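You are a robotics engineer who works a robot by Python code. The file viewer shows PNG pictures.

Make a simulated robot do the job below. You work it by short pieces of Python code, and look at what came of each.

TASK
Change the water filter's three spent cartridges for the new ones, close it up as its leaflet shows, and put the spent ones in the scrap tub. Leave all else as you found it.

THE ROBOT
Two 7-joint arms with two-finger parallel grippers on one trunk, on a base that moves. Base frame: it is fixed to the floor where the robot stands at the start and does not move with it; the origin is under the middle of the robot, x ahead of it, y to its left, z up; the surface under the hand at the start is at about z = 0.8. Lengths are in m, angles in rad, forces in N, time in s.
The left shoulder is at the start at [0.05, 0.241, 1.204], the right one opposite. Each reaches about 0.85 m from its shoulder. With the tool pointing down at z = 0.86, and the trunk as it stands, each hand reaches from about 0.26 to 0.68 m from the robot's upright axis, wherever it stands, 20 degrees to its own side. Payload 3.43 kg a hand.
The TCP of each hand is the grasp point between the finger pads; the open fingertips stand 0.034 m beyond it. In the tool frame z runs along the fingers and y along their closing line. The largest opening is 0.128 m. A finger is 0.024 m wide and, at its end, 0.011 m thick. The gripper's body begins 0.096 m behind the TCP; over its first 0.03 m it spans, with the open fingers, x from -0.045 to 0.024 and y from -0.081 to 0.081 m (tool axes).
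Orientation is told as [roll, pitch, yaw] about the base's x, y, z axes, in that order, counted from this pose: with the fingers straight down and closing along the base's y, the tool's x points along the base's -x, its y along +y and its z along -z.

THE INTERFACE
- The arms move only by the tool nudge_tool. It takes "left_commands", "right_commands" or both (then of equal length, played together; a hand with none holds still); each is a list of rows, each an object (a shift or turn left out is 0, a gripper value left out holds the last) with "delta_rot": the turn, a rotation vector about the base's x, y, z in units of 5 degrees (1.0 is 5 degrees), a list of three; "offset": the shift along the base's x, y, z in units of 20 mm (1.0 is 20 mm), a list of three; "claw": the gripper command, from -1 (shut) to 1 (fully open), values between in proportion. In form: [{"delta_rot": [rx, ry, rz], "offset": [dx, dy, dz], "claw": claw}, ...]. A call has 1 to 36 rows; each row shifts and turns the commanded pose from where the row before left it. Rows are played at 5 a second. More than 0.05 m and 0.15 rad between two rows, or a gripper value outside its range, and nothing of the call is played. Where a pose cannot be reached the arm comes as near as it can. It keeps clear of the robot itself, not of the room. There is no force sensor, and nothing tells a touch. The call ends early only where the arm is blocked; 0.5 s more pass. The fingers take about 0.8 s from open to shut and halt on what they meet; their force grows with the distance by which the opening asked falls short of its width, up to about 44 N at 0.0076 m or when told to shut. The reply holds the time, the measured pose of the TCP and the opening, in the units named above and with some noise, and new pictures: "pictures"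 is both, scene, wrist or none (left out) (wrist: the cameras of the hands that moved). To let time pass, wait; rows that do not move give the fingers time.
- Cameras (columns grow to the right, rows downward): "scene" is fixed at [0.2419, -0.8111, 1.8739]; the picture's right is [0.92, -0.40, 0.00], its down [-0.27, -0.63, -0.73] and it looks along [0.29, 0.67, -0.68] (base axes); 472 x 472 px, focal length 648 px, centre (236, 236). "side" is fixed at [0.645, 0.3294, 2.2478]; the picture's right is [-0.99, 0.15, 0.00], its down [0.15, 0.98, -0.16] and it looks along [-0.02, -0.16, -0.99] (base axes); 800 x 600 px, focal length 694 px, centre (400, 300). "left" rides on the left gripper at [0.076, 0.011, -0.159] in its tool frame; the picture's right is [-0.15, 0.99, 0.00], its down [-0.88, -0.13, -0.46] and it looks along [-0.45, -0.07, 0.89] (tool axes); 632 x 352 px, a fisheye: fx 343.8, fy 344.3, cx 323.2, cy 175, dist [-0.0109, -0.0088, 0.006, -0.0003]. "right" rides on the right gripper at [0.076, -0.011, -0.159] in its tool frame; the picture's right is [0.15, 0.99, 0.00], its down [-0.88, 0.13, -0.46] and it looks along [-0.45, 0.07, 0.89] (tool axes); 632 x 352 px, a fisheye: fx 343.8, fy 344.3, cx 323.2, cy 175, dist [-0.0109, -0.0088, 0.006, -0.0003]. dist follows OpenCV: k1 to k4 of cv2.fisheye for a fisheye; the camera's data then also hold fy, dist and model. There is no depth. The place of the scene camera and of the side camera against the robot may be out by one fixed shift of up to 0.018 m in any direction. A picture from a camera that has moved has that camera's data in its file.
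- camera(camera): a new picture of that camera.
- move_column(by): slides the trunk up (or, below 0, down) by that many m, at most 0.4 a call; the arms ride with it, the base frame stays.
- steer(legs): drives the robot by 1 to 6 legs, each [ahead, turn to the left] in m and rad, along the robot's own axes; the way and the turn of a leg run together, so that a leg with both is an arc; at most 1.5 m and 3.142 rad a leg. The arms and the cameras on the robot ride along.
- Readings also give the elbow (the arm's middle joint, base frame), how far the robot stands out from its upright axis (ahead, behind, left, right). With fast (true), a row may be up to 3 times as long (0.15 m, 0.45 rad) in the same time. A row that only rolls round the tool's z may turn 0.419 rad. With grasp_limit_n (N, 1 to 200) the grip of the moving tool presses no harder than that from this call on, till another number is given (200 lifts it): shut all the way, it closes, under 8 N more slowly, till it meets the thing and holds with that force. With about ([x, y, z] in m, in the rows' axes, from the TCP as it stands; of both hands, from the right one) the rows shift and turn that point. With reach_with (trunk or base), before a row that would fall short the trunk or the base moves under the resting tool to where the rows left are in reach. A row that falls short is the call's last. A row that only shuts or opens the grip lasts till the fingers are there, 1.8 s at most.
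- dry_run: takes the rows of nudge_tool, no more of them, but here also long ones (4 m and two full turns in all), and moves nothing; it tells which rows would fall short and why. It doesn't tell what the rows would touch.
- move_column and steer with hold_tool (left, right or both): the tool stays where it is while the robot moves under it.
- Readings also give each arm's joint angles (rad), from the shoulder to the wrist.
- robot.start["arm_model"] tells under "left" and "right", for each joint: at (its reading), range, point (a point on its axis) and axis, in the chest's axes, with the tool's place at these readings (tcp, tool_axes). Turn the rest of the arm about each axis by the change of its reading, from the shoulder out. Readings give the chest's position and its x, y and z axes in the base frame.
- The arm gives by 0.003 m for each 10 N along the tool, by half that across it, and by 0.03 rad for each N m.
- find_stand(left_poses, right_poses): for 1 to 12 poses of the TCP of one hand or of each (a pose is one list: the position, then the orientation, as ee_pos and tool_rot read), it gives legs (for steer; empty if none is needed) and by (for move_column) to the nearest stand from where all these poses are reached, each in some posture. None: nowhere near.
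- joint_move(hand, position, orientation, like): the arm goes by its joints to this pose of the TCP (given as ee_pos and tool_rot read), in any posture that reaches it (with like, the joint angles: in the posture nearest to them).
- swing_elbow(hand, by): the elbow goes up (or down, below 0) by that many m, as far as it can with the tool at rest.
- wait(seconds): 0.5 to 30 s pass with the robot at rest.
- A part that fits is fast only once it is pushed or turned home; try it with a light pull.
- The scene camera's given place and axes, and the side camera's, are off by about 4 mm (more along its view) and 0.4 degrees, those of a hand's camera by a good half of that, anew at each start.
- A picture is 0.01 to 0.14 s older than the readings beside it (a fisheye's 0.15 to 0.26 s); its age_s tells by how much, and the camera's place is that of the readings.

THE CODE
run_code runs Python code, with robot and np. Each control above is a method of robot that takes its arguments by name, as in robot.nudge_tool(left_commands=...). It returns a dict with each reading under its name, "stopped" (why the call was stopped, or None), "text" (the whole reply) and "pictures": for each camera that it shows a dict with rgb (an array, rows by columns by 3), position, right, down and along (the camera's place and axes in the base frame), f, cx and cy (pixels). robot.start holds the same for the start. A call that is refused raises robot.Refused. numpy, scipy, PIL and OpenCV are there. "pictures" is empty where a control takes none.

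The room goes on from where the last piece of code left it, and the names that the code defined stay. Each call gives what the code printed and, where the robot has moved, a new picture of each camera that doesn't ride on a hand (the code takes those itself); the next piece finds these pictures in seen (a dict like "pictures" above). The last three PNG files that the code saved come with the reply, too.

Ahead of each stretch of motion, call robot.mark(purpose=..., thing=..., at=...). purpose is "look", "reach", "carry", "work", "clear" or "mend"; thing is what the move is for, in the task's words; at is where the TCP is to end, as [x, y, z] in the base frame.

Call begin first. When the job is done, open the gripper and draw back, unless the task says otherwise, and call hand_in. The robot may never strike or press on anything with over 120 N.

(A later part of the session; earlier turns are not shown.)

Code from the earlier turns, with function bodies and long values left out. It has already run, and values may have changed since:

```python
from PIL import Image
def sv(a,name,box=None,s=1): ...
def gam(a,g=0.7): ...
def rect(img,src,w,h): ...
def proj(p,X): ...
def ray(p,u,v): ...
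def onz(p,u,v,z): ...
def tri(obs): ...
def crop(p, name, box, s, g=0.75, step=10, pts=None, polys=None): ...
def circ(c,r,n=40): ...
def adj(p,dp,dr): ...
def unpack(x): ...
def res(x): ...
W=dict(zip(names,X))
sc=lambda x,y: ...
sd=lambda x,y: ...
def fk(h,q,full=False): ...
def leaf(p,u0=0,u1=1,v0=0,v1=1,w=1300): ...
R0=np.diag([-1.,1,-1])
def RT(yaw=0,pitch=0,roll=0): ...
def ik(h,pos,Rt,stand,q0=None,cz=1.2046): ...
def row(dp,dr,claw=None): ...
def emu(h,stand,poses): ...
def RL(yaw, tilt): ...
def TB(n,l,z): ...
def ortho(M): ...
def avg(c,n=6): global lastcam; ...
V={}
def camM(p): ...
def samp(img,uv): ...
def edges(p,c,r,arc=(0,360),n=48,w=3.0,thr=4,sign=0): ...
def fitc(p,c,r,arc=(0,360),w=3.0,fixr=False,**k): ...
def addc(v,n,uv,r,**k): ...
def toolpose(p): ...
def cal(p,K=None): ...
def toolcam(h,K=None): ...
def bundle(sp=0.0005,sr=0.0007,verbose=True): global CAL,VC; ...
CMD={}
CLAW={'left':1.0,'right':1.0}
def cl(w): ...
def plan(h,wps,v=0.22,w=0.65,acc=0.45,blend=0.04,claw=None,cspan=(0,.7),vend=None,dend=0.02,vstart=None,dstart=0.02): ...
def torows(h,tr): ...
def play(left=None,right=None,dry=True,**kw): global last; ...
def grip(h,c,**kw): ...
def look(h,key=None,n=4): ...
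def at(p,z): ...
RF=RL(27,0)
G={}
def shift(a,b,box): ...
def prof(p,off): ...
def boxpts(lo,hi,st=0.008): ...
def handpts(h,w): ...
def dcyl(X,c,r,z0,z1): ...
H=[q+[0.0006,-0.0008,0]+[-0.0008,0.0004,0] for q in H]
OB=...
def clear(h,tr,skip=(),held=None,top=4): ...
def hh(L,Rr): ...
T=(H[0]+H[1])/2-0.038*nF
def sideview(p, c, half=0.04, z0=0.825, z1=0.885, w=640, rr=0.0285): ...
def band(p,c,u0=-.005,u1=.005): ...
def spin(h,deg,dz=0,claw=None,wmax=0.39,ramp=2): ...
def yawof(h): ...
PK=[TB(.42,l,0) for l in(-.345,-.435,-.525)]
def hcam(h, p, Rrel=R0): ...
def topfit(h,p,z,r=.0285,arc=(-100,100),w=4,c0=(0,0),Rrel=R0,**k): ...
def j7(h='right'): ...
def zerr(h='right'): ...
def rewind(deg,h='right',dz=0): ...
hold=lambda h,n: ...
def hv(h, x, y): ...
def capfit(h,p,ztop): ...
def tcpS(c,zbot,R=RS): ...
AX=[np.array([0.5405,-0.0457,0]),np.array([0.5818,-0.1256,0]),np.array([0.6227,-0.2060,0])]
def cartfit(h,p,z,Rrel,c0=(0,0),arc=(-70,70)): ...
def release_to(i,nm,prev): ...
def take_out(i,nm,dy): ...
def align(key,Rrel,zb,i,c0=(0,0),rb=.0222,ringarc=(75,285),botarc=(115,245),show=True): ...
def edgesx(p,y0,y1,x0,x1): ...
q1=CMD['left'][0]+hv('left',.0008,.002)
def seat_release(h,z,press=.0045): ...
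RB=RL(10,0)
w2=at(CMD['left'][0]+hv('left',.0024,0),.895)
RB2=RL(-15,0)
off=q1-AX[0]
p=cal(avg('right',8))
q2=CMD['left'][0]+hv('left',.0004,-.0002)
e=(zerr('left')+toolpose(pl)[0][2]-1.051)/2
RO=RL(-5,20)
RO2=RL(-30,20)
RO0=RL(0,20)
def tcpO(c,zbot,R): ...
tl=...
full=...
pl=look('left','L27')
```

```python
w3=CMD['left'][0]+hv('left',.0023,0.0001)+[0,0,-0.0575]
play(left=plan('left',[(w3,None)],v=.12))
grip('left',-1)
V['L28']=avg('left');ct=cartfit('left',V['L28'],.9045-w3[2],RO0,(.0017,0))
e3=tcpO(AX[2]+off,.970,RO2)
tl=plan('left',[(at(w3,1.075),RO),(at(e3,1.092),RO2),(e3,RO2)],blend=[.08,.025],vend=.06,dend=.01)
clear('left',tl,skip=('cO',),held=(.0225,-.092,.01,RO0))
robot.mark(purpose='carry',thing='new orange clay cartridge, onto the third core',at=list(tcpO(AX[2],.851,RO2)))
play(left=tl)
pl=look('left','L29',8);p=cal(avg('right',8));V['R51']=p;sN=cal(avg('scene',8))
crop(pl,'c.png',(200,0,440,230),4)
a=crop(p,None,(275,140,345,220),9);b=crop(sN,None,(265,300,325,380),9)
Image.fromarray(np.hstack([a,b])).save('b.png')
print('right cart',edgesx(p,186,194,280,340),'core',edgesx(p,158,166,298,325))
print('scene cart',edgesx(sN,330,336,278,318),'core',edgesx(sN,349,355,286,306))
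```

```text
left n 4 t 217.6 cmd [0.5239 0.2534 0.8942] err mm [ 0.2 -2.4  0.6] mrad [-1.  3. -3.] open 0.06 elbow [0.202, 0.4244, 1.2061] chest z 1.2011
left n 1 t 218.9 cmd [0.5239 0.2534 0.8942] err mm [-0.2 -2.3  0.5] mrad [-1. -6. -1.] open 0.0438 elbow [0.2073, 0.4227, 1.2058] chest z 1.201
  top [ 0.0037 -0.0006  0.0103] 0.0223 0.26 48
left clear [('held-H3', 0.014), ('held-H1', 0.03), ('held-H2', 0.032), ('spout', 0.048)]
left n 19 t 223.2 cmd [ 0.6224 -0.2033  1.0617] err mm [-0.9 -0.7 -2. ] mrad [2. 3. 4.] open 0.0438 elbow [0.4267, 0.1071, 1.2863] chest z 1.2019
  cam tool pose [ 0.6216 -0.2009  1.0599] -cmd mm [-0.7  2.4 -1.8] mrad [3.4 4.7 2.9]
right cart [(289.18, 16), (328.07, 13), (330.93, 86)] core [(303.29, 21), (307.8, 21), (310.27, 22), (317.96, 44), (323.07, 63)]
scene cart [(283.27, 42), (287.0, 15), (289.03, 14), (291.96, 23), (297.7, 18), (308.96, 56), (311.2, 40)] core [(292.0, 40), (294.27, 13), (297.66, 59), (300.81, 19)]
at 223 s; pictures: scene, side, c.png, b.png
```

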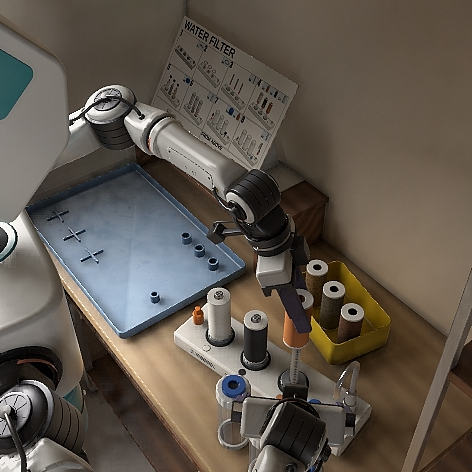

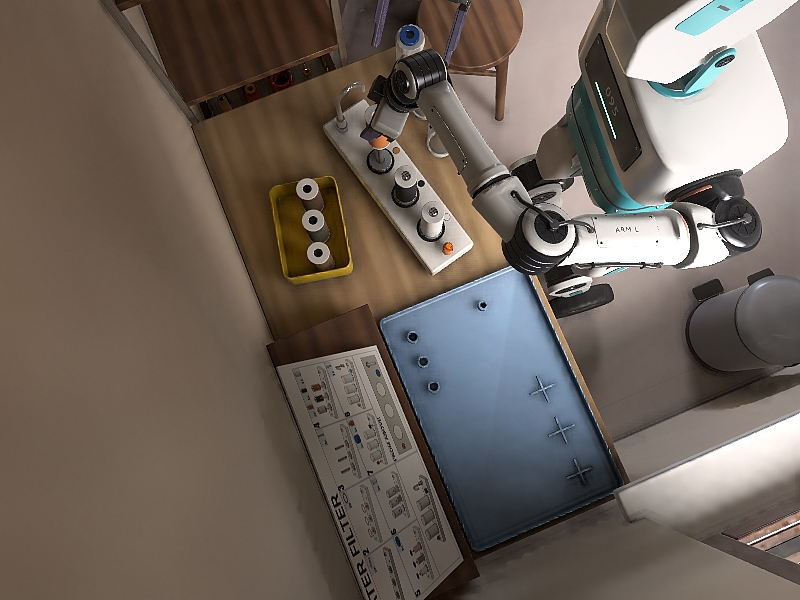

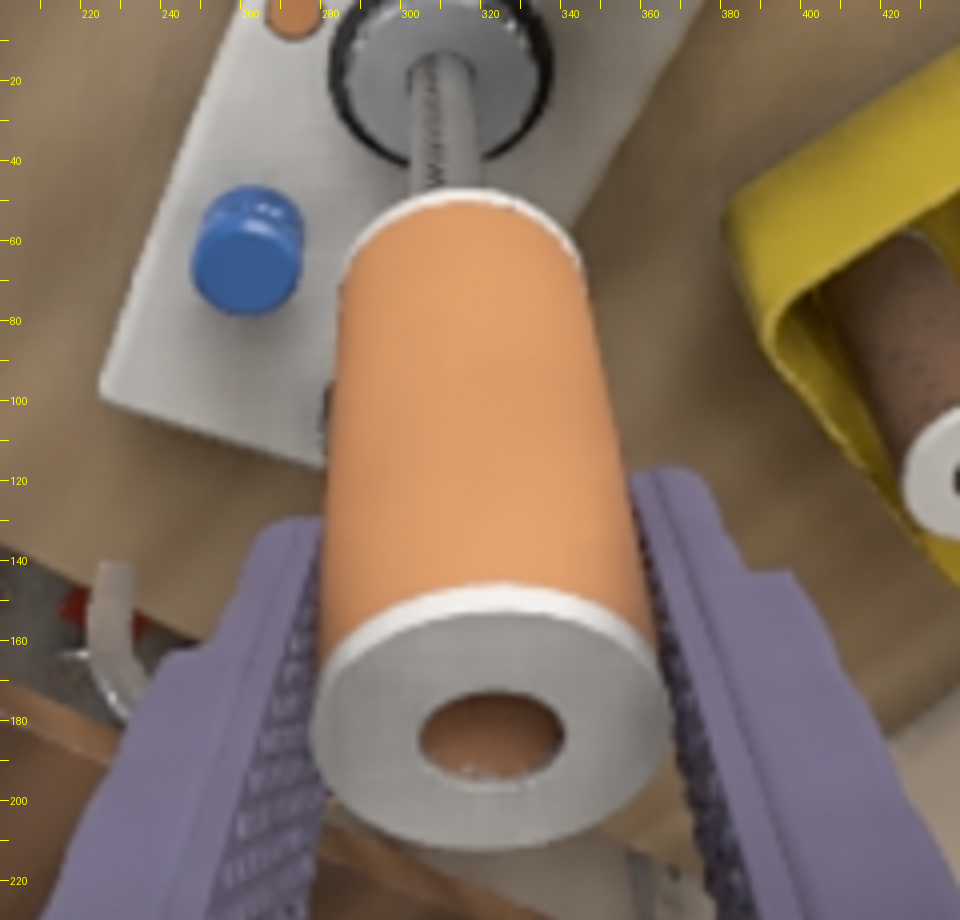

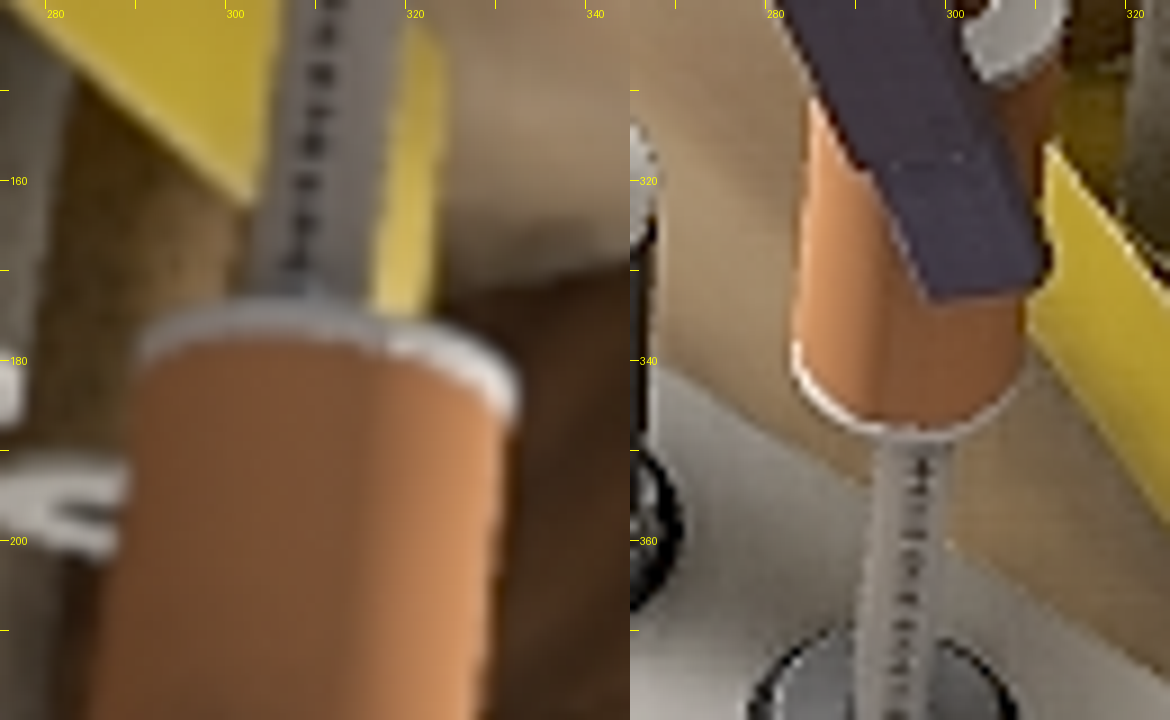

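```python
q=hcam('left',V['L29'],RO0);zt=1.060
ring=fitc(q,[.005,-.002,.8395-zt],.0295,arc=(25,335),w=3,sign=1)
bot=fitc(q,[.003,0,-.0917],.0222,arc=(110,250),w=3,fixr=True,sign=-1)
pos,R=toolpose(V['L29']);up=(RO0@R.T@[0,0,1]+RO0@RT(*last['left_tool_rot'][::-1]).T@[0,0,1])/2
print(ring,bot,up,(ring[0]+up*.1235-bot[0])*1e3)
crop(q,'a.png',(260,0,390,130),7,polys=[circ(ring[0],ring[1]),circ(bot[0],bot[1])])
```

```text
(array([ 0.0043, -0.0025, -0.2205]), np.float64(0.029561531591521355), np.float64(0.1323881961922902), 32) (array([-0.    , -0.0004, -0.0917]), 0.0222, np.float64(0.10144116653008259), 47) [-0.0044  0.0003  1.    ] [ 3.7439 -1.9861 -5.3013]
at 223 s; pictures: a.png
```

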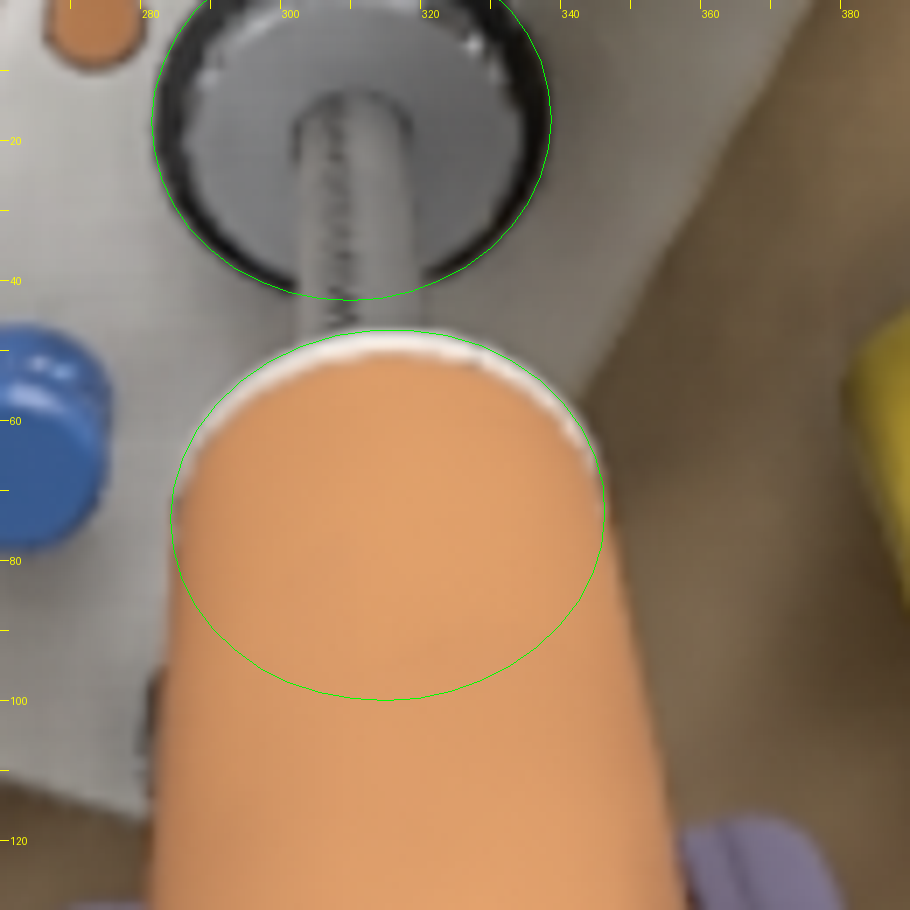

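```python
RO3=RL(-30,21.2)
q3=CMD['left'][0]+hv('left',.0013,-.002)
play(left=plan('left',[(at(q3,1.0605),RO3),(at(q3,1.051),RO3)],v=.02,blend=.001))
pl=look('left');e=(zerr('left')+toolpose(pl)[0][2]-1.051)/2;print('z err',e)
p=cal(avg('right',6));crop(p,'b.png',(275,140,345,220),9)
print('right cart',edgesx(p,178,184,280,340),edgesx(p,206,214,280,340),'core',edgesx(p,148,154,298,325))
```

```text
left n 4 t 224.2 cmd [ 0.6225 -0.2057  1.051 ] err mm [-0.6 -0.8  0.3] mrad [4. 3. 6.] open 0.0438 elbow [0.4305, 0.1119, 1.281] chest z 1.2019
  cam tool pose [ 0.6225 -0.2048  1.0515] -cmd mm [0.  0.9 0.5] mrad [3.2 1.8 4.2]
z err 6.839118443247028e-05
right cart [(286.38, 14), (329.11, 97)] [(283.19, 26), (323.08, 13), (326.2, 99)] core [(304.76, 55), (309.14, 27), (311.96, 27), (318.2, 21)]
at 224 s; pictures: scene, side, b.png
```

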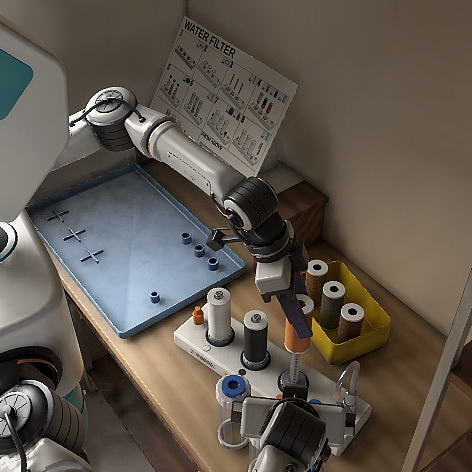

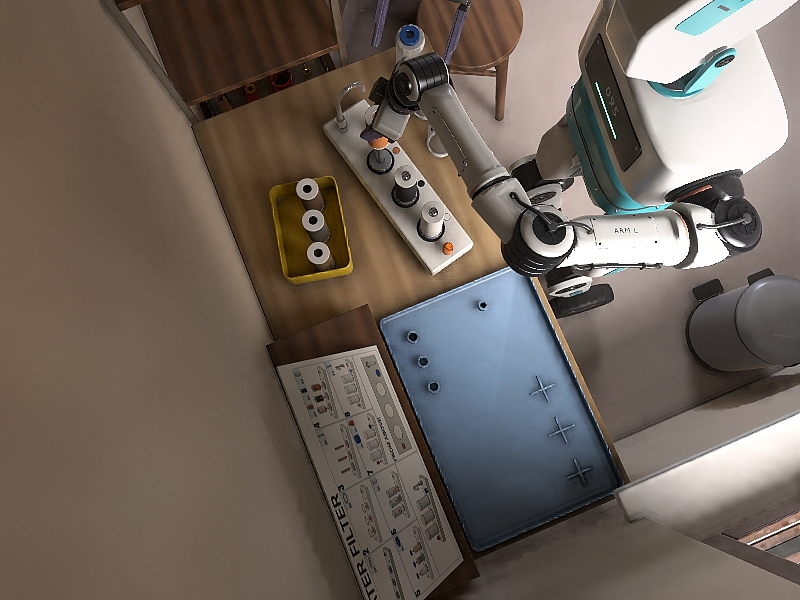

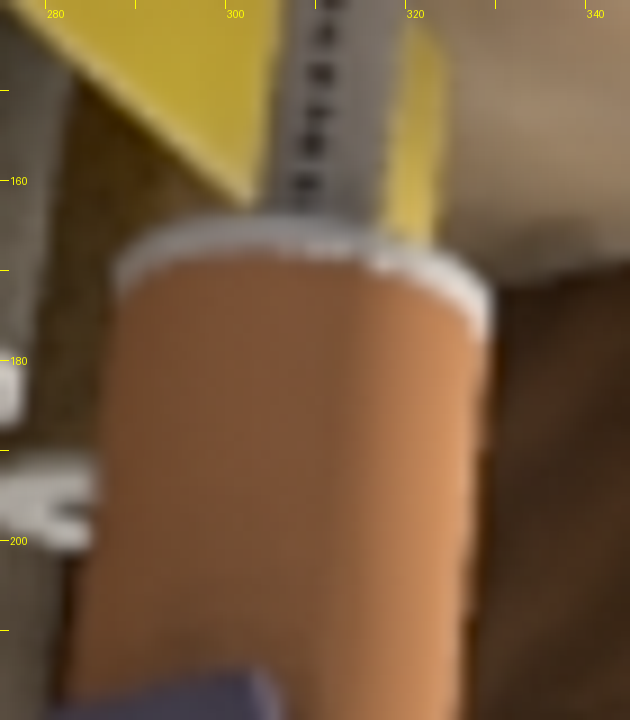

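```python
q3=q3+hv('left',-.0004,0)
play(left=plan('left',[(at(q3,0.9415),None)],v=.09,vend=.03,dend=.008))
pl=look('left','L30');p=cal(avg('right',6))
crop(pl,'a.png',(220,10,430,240),4.2)
crop(p,'b.png',(260,40,460,240),4.5)
```

```text
left n 8 t 226.1 cmd [ 0.6221 -0.2055  0.9415] err mm [ 1.2 -1.7  1.3] mrad [5. 4. 3.] open 0.0438 elbow [0.4374, 0.1013, 1.2316] chest z 1.2041
  cam tool pose [ 0.6216 -0.2057  0.9415] -cmd mm [-0.5 -0.2 -0. ] mrad [3.5 5.2 4.1]
at 226 s; pictures: scene, side, a.png, b.png
```

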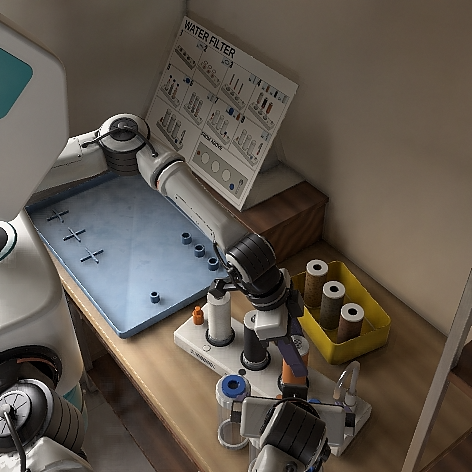

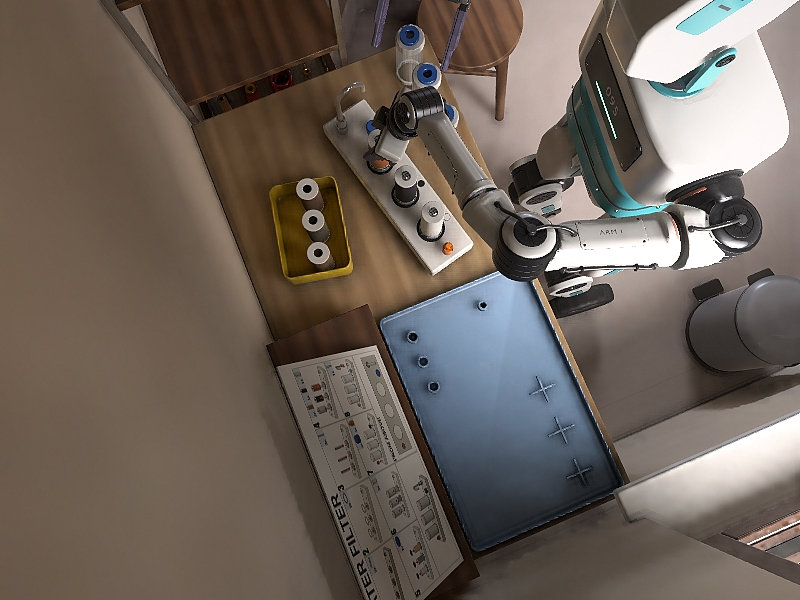

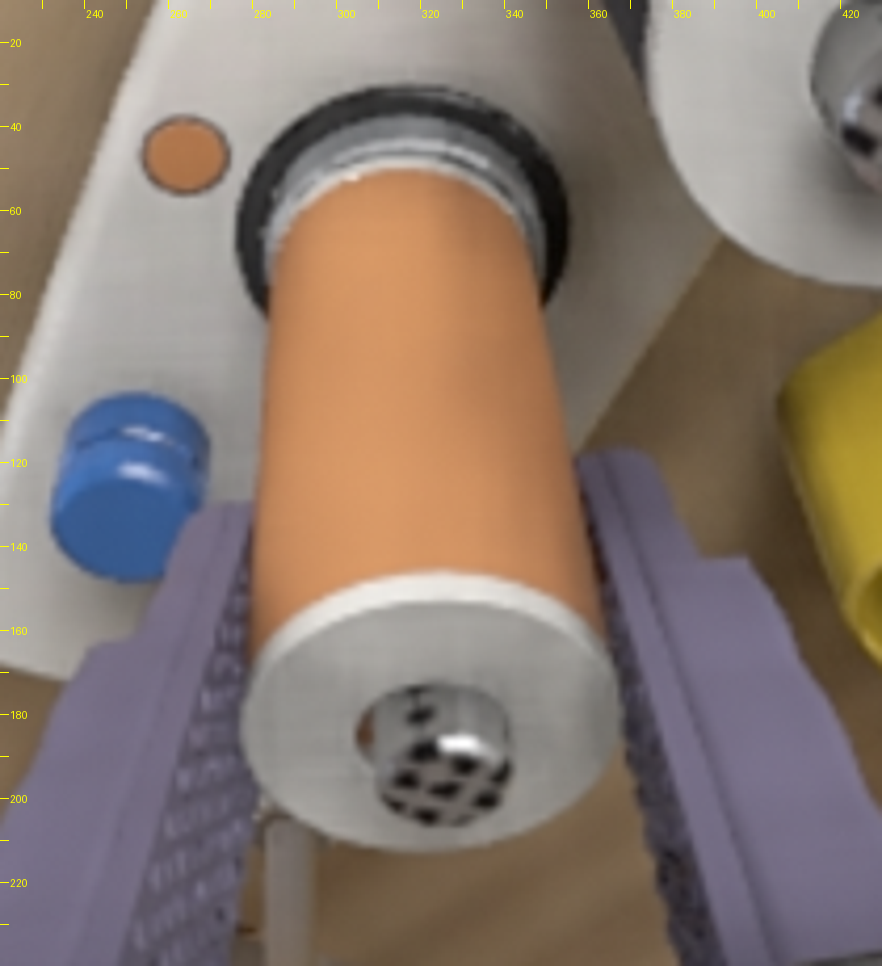

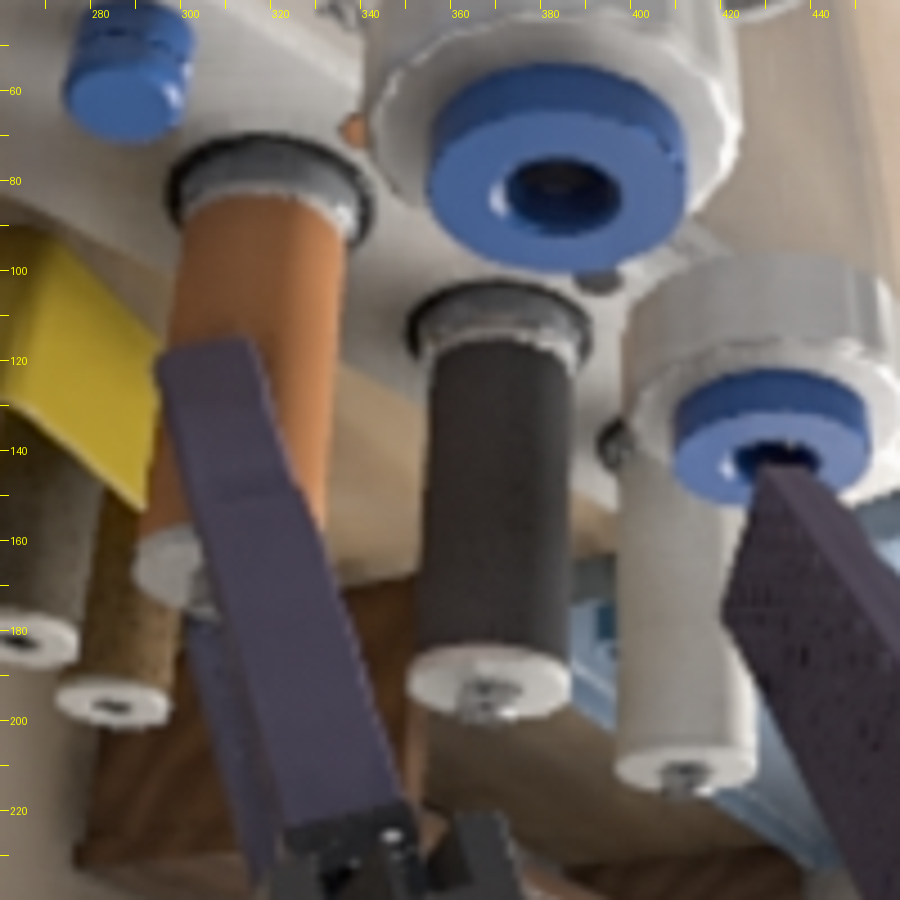

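```python
p_,R_=CMD['left'];q3=q3+hv('left',0,.0006)
play(left=[(at(q3,z),R_,-1) for z in(.938,.938,.9412)],dry=False)
robot.mark(purpose='clear',thing='new orange clay cartridge',at=list(at(q3,1.04)))
grip('left',cl(.060))
OB['H3']=(H[2],.0225,.83,.964);OB.pop('cO')
for psi,tilt in[(-8,47),(-4,51),(-10,52)]:
    Rp=RL(psi,tilt);tp=at(T,0.838)-Rp@[0.012,0,0.034];Lp=(tp,Rp,-1)
    tl=plan('left',[(at(q3,1.06),RO3),([0.47,-0.06,1.06],RL(psi-8,32)),(tp+[0,0,0.045]-Rp[:,2]*0.04,Rp),(tp,Rp)],claw=-1,cspan=(.3,.6),blend=[.05,.05,.03])
    print(psi,tilt,len(tl),robot.dry_run(left_commands=torows('left',tl))['text'][:200]);clear('left',tl[4:])
    print('  at P1 cap',hh(Lp,(at(PK[0],.984),RF,cl(.052))),'housing',[(y,round(float(hh(Lp,(at(PK[0],.94),RL(y,0),cl(.072)))),3)) for y in(27,45,70,90)],'H1 spin',min(hh(Lp,(at(H[0],.984),RL(y,0),cl(.069))) for y in range(-90,240,15)))
```

```text
left n 3 t 226.9 cmd [ 0.6224 -0.205   0.9412] err mm [ 1.  -2.2  1.5] mrad [3. 5. 3.] open 0.0438 elbow [0.4391, 0.108, 1.2298] chest z 1.2039
left n 1 t 227.7 cmd [ 0.6224 -0.205   0.9412] err mm [-1.  -1.2  0.1] mrad [1. 1. 4.] open 0.0597 elbow [0.4388, 0.1044, 1.2309] chest z 1.2039
-8 47 16 every row is in reach
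left clear [('H2', 0.018), ('H1', 0.023), ('table', 0.038), ('P1', 0.042)]
  at P1 cap 0.030624515526244733 housing [(27, 0.017), (45, 0.019), (70, 0.029), (90, 0.042)] H1 spin 0.015308136488738196
-4 51 16 every row is in reach
left clear [('H2', 0.019), ('H1', 0.025), ('table', 0.038), ('P1', 0.04)]
  at P1 cap 0.02887940412455482 housing [(27, 0.015), (45, 0.015), (70, 0.032), (90, 0.04)] H1 spin 0.02824383394306793
-10 52 16 every row is in reach
left clear [('H2', 0.02), ('H1', 0.024), ('table', 0.038), ('P1', 0.051)]
  at P1 cap 0.040560995273852235 housing [(27, 0.027), (45, 0.025), (70, 0.04), (90, 0.055)] H1 spin 0.02437965067270455
at 228 s; pictures: scene, side
```

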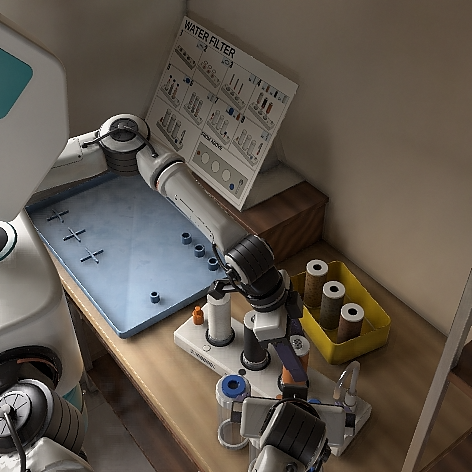

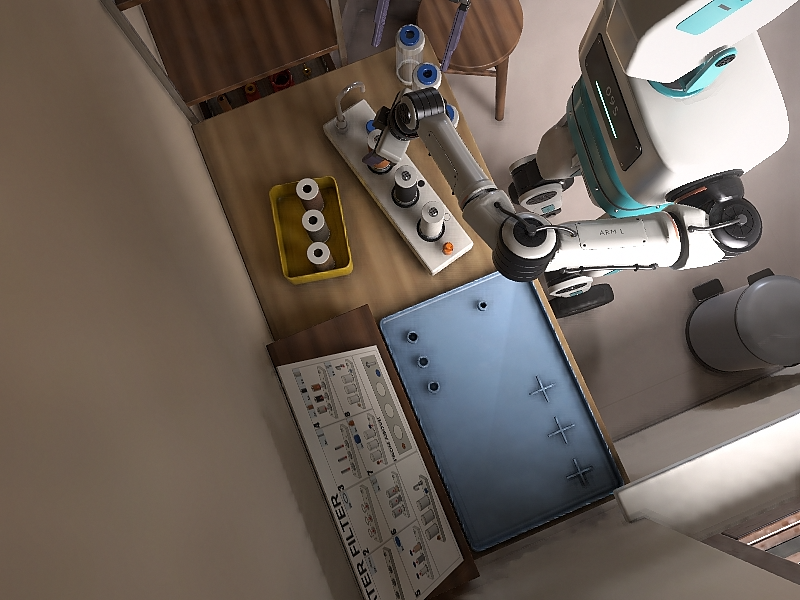

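```python
RP=RL(-10,52);TP=at(T,0.838)-RP@[0.012,0,0.034]
tl=plan('left',[(at(q3,1.06),RO3),([0.47,-0.06,1.06],RL(-18,32)),(TP+[0,0,0.045]-RP[:,2]*0.04,RP),(TP+[0,0,0.012],RP),(TP+[0,0,-0.0015],RP)],claw=-1,cspan=(.25,.5),blend=[.05,.05,.02,.01],vstart=.1,dstart=.02,vend=.025,dend=.008)
clear('left',tl)
tr=plan('right',[(at(G['c1'],1.03),RF),(at(G['c1'],0.999),RF)],blend=.025)
tr=[(q,Q,max(cl(.052),1-(k+1)*.3)) for k,(q,Q,c) in enumerate(tr)]
clear('right',tr)
tr=hold('right',len(tl)-6)+tr;n=len(tr)
print(min(hh(a,b) for a,b in zip(tl+[tl[-1]]*n,tr)))
robot.mark(purpose='reach',thing='first blue cap, with the other hand steadying the filter base',at=list(at(G['c1'],.9843)))
play(left=tl,right=tr)
pl=look('left','L31');p=look('right','R52');c=capfit('right',V['R52'],.9843-.0292-.999)
crop(pl,'a.png',(100,40,540,280),3,pts=[W['dotO'],W['dotK'],W['dotW']])
crop(p,'b.png',(200,40,460,240),4)
```

```text
left clear [('H3', 0.007), ('H2', 0.02), ('H1', 0.024), ('spout', 0.035)]
right clear [('P1', 0.007), ('P2', 0.024), ('P3', 0.054), ('spout', 0.063)]
0.040709562344198105
left n 22 t 232.7 cmd [ 0.5081 -0.0991  0.8669] err mm [ 2.1 -2.2  3.9] mrad [ -8. -11.  -6.] open 0.0002 elbow [0.4414, 0.1491, 1.1874] chest z 1.2042
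right n 22 t 232.7 cmd [ 0.4877 -0.2395  0.999 ] err mm [ 1.   1.1 -0.3] mrad [-0. -1. -0.] open 0.0638 elbow [0.4378, -0.5301, 1.2818] chest z 1.2042
  cam tool pose [ 0.5092 -0.1001  0.8681] -cmd mm [ 1.1 -1.   1.2] mrad [-7.3 -9.5 -2.3]
  cam tool pose [ 0.4877 -0.2388  0.9984] -cmd mm [-0.   0.7 -0.6] mrad [-0.8  0.3 -0.4]
  cap [ 0.0009  0.0006 -0.0439] 0.02 0.08 hole [ 0.0005  0.0005 -0.0439] 0.0086 0.4
at 233 s; pictures: scene, side, a.png, b.png
```

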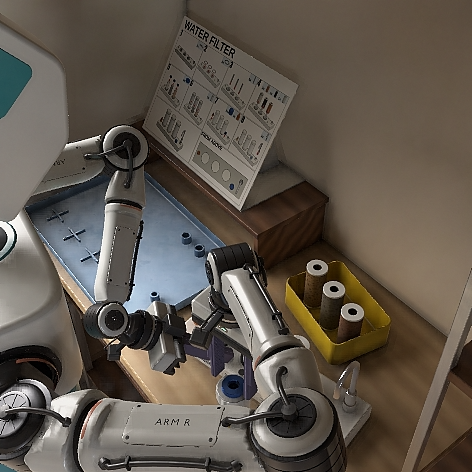

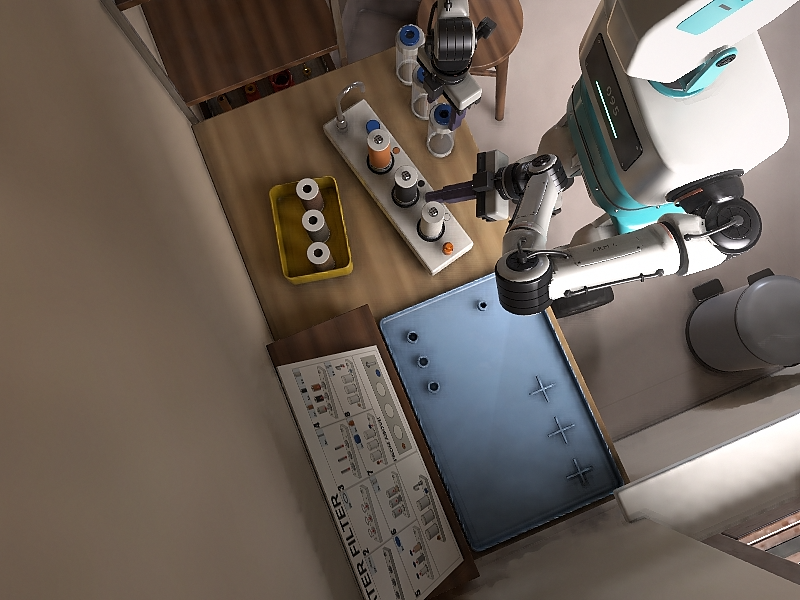

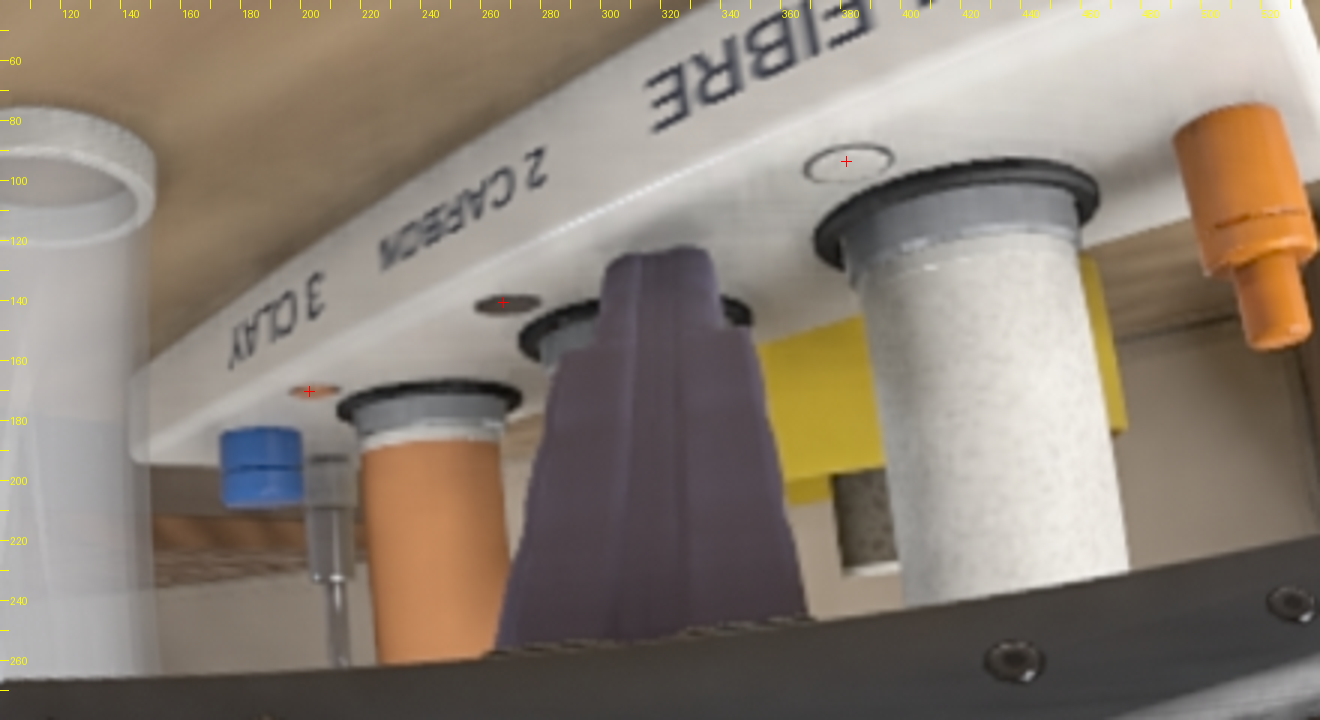

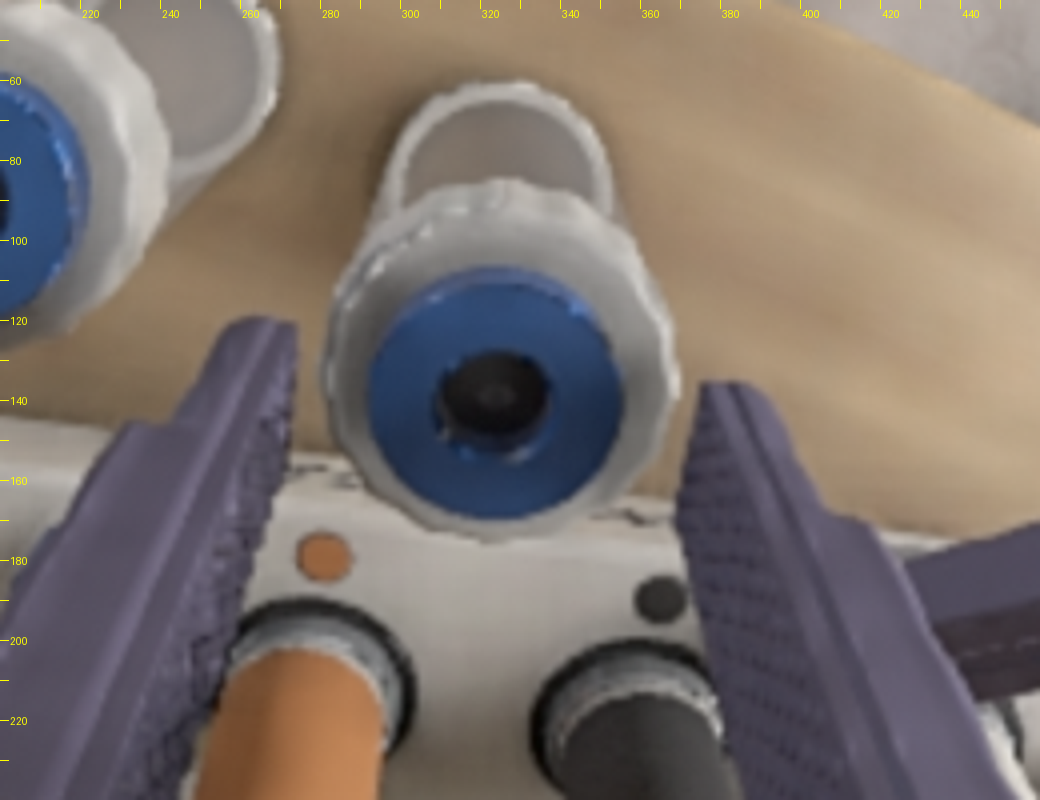

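```python
print({k:np.round(v,4) for k,v in G.items()})
p=look('right','cap1_h')
Image.fromarray(np.clip(p['rgb'],0,255).astype(np.uint8)).resize((1264,704),Image.BICUBIC).save('a.png')
s=robot.camera(camera='scene')['pictures']['scene']; Image.fromarray(s['rgb']).resize((944,944),Image.BICUBIC).save('b.png')
s=robot.camera(camera='side')['pictures']['side']; Image.fromarray(s['rgb']).save('c.png')
capfit('right',V['cap1_h'],0.957-0.999)
print(j7())
```

```text
{'H3': array([ 0.6213, -0.2045,  0.984 ]), 'P3': array([ 0.5289, -0.4146,  0.941 ]), 'P2': array([ 0.5083, -0.3271,  0.9408]), 'P1': array([ 0.4877, -0.2395,  0.9405]), 'k1': array([ 0.5406, -0.0462,  0.9922]), 'c1': array([ 0.4877, -0.2395,  0.9843]), 'k2': array([ 0.5821, -0.125 ,  0.9922]), 'c2': array([ 0.5083, -0.3271,  0.9843]), 'k3': array([ 0.6225, -0.2071,  0.9922]), 'c3': array([ 0.5289, -0.4146,  0.9843])}
  cam tool pose [ 0.4877 -0.2388  0.9984] -cmd mm [-0.   0.7 -0.6] mrad [-0.8  0.3 -0.4]
  cap [ 0.0002  0.0005 -0.042 ] 0.0198 0.1 hole [-0.0003  0.0005 -0.042 ] 0.0086 0.28
0.99
at 233 s; pictures: a.png, b.png, c.png
```

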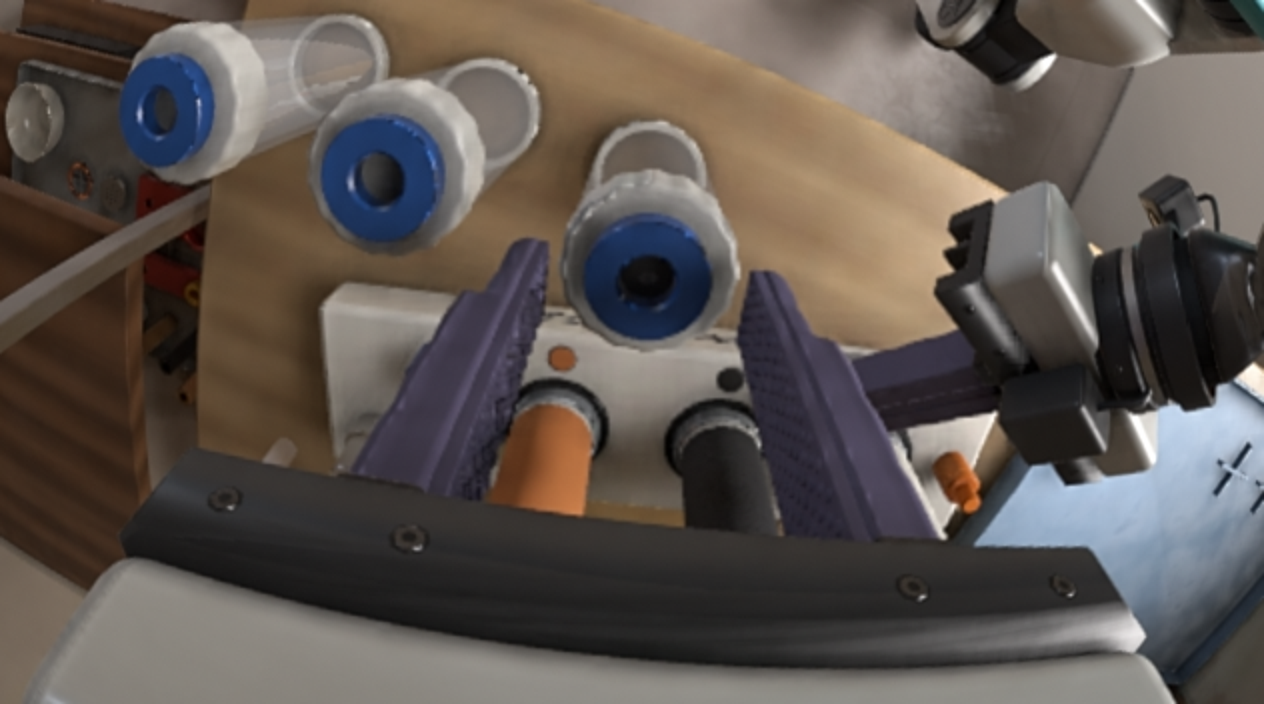

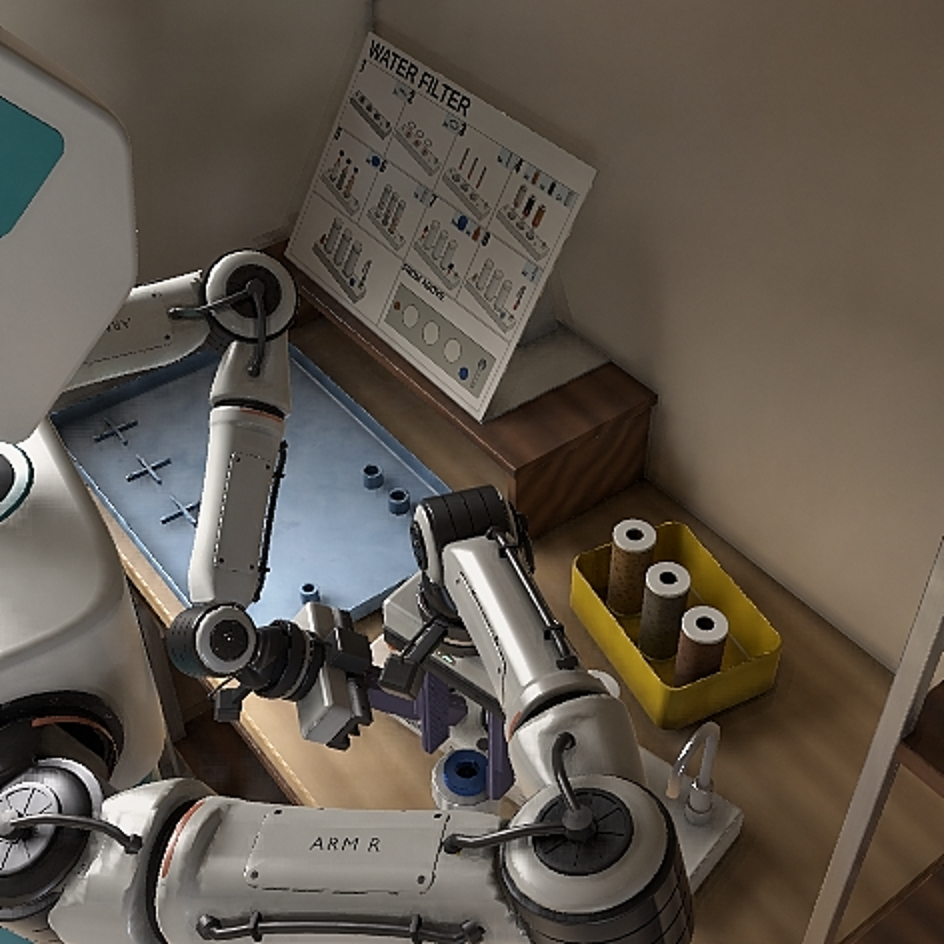

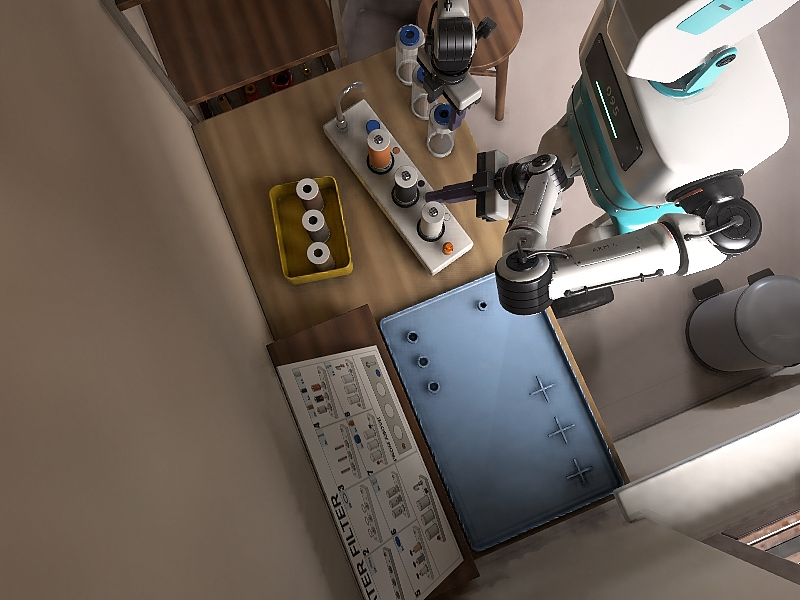

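```python
robot.mark(purpose='reach',thing='blue cap of the first cartridge',at=list(G['c1']))
play(right=plan('right',[(G['c1'],RF)],v=0.08))
grip('right',-1,grasp_limit_n=25)
p=look('right','cap1_g')
capfit('right',V['cap1_g'],0.957-0.9843)
crop(V['cap1_g'],'a.png',(240,70,410,220),6)
```

```text
right n 2 t 234.1 cmd [ 0.4877 -0.2395  0.9843] err mm [1.1 0.6 1.1] mrad [-2. -2. -0.] open 0.0571 elbow [0.4395, -0.5291, 1.2741] chest z 1.2042
right n 1 t 235.2 cmd [ 0.4877 -0.2395  0.9843] err mm [0.6 0.4 1.2] mrad [-1. -4. -0.] open 0.0393 elbow [0.4374, -0.5292, 1.2788] chest z 1.2042
  cam tool pose [ 0.4871 -0.2396  0.985 ] -cmd mm [-0.5 -0.1  0.7] mrad [ 0.7 -5.2  1.7]
  cap [-0.0002 -0.0002 -0.0273] 0.0199 0.22 hole [-0.0005 -0.0003 -0.0273] 0.0087 0.2
at 235 s; pictures: scene, side, a.png
```

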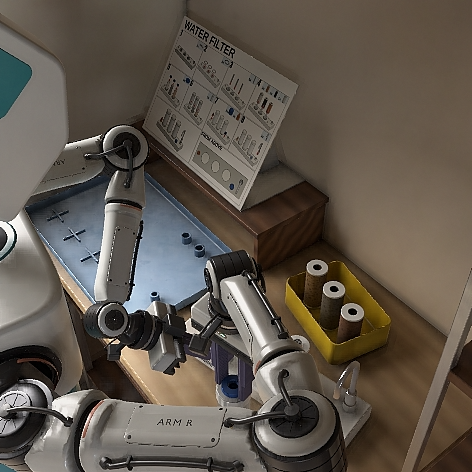

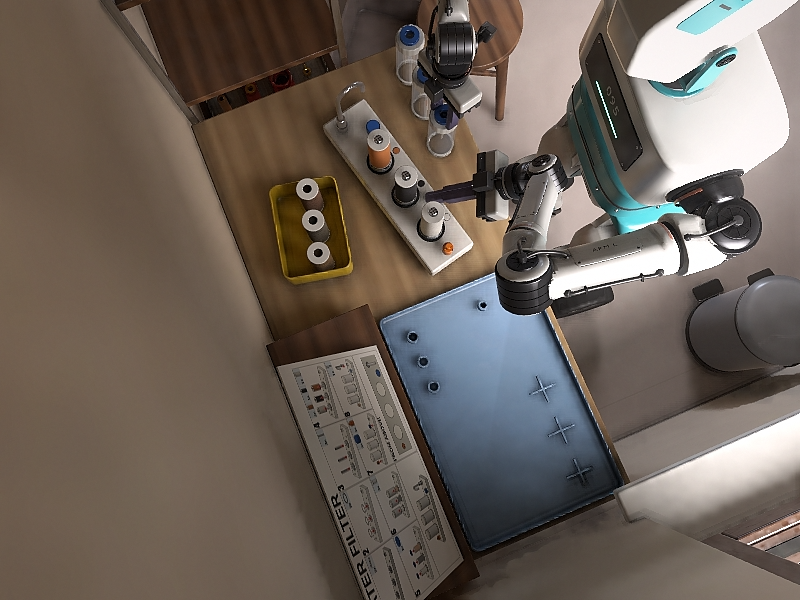

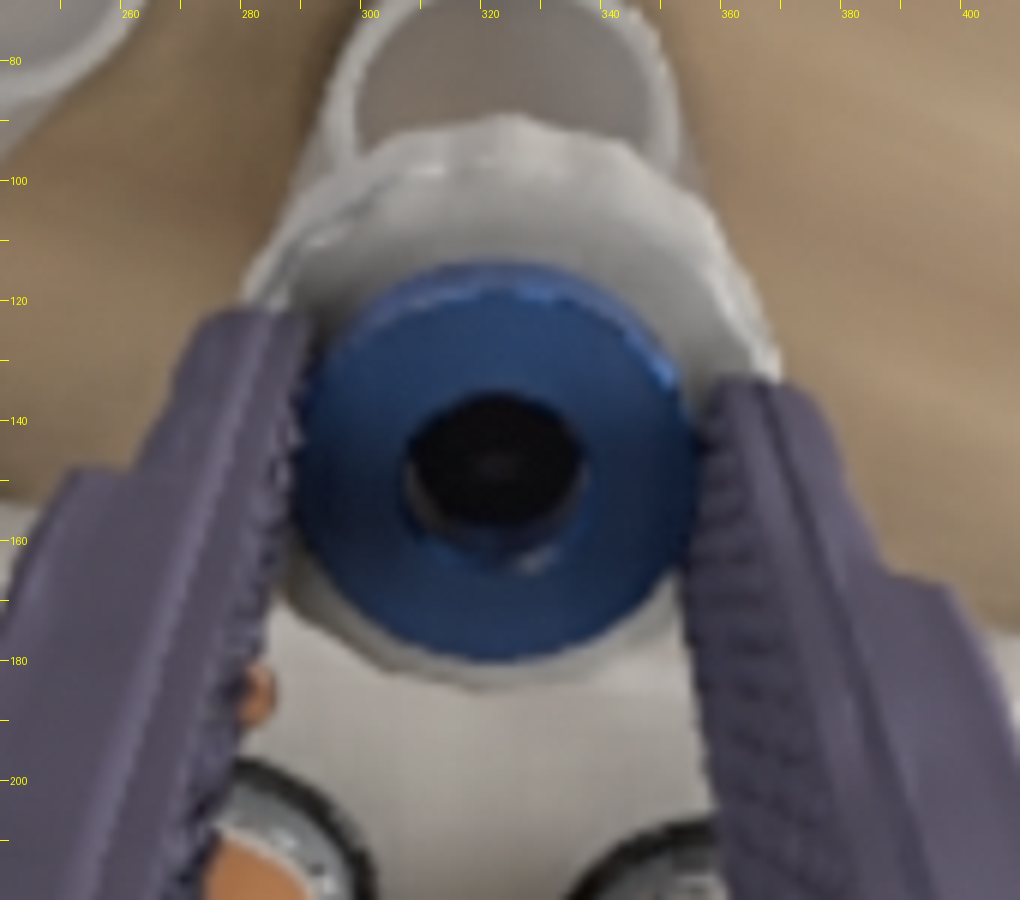

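```python
k=G['k1']
tr=plan('right',[(at(G['c1'],1.03),RF),(at(k,1.03),RF),(at(k,1.005),RF)],blend=0.025,vend=0.06,dend=0.012)
L=(CMD['left'][0],CMD['left'][1],CLAW['left'])
print('hh',min(hh(L,t) for t in tr)); print(np.round([t[0] for t in tr],4))
robot.mark(purpose='carry',thing='blue cap onto the first (white) cartridge',at=list(k))
play(right=tr)
p=look('right','cap1_o',6)
c=capfit('right',V['cap1_o'],0.957-0.9843)
q=hcam('right',V['cap1_o'])
crop(q,'a.png',(270,90,380,195),9,g=0.55)
crop(q,'b.png',(270,90,380,195),9,g=0.55,polys=[circ([c[0],c[1],0.954-1.005],0.0222),circ([c[0],c[1],0.963-1.005],0.00725)])
```

```text
hh 0.028890739355782905
[[ 0.4877 -0.2395  0.9937]
 [ 0.4881 -0.2378  1.0166]
 [ 0.4916 -0.2251  1.0287]
 [ 0.4994 -0.1967  1.03  ]
 [ 0.5106 -0.1559  1.03  ]
 [ 0.5219 -0.1144  1.03  ]
 [ 0.5323 -0.0763  1.03  ]
 [ 0.5384 -0.054   1.0256]
 [ 0.5404 -0.0468  1.0132]
 [ 0.5406 -0.0462  1.005 ]]
right n 10 t 237.6 cmd [ 0.5406 -0.0462  1.005 ] err mm [1.3 0.6 0.8] mrad [ 1. -6.  1.] open 0.0393 elbow [0.4908, -0.3388, 1.285] chest z 1.2038
  cam tool pose [ 0.5414 -0.0455  1.0064] -cmd mm [0.8 0.7 1.4] mrad [ 1.2 -5.5  1.2]
  cap [ 0.0002 -0.0001 -0.0273] 0.0196 0.13 hole [-0.0005  0.0003 -0.0273] 0.0086 0.35
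at 238 s; pictures: scene, side, a.png, b.png
```

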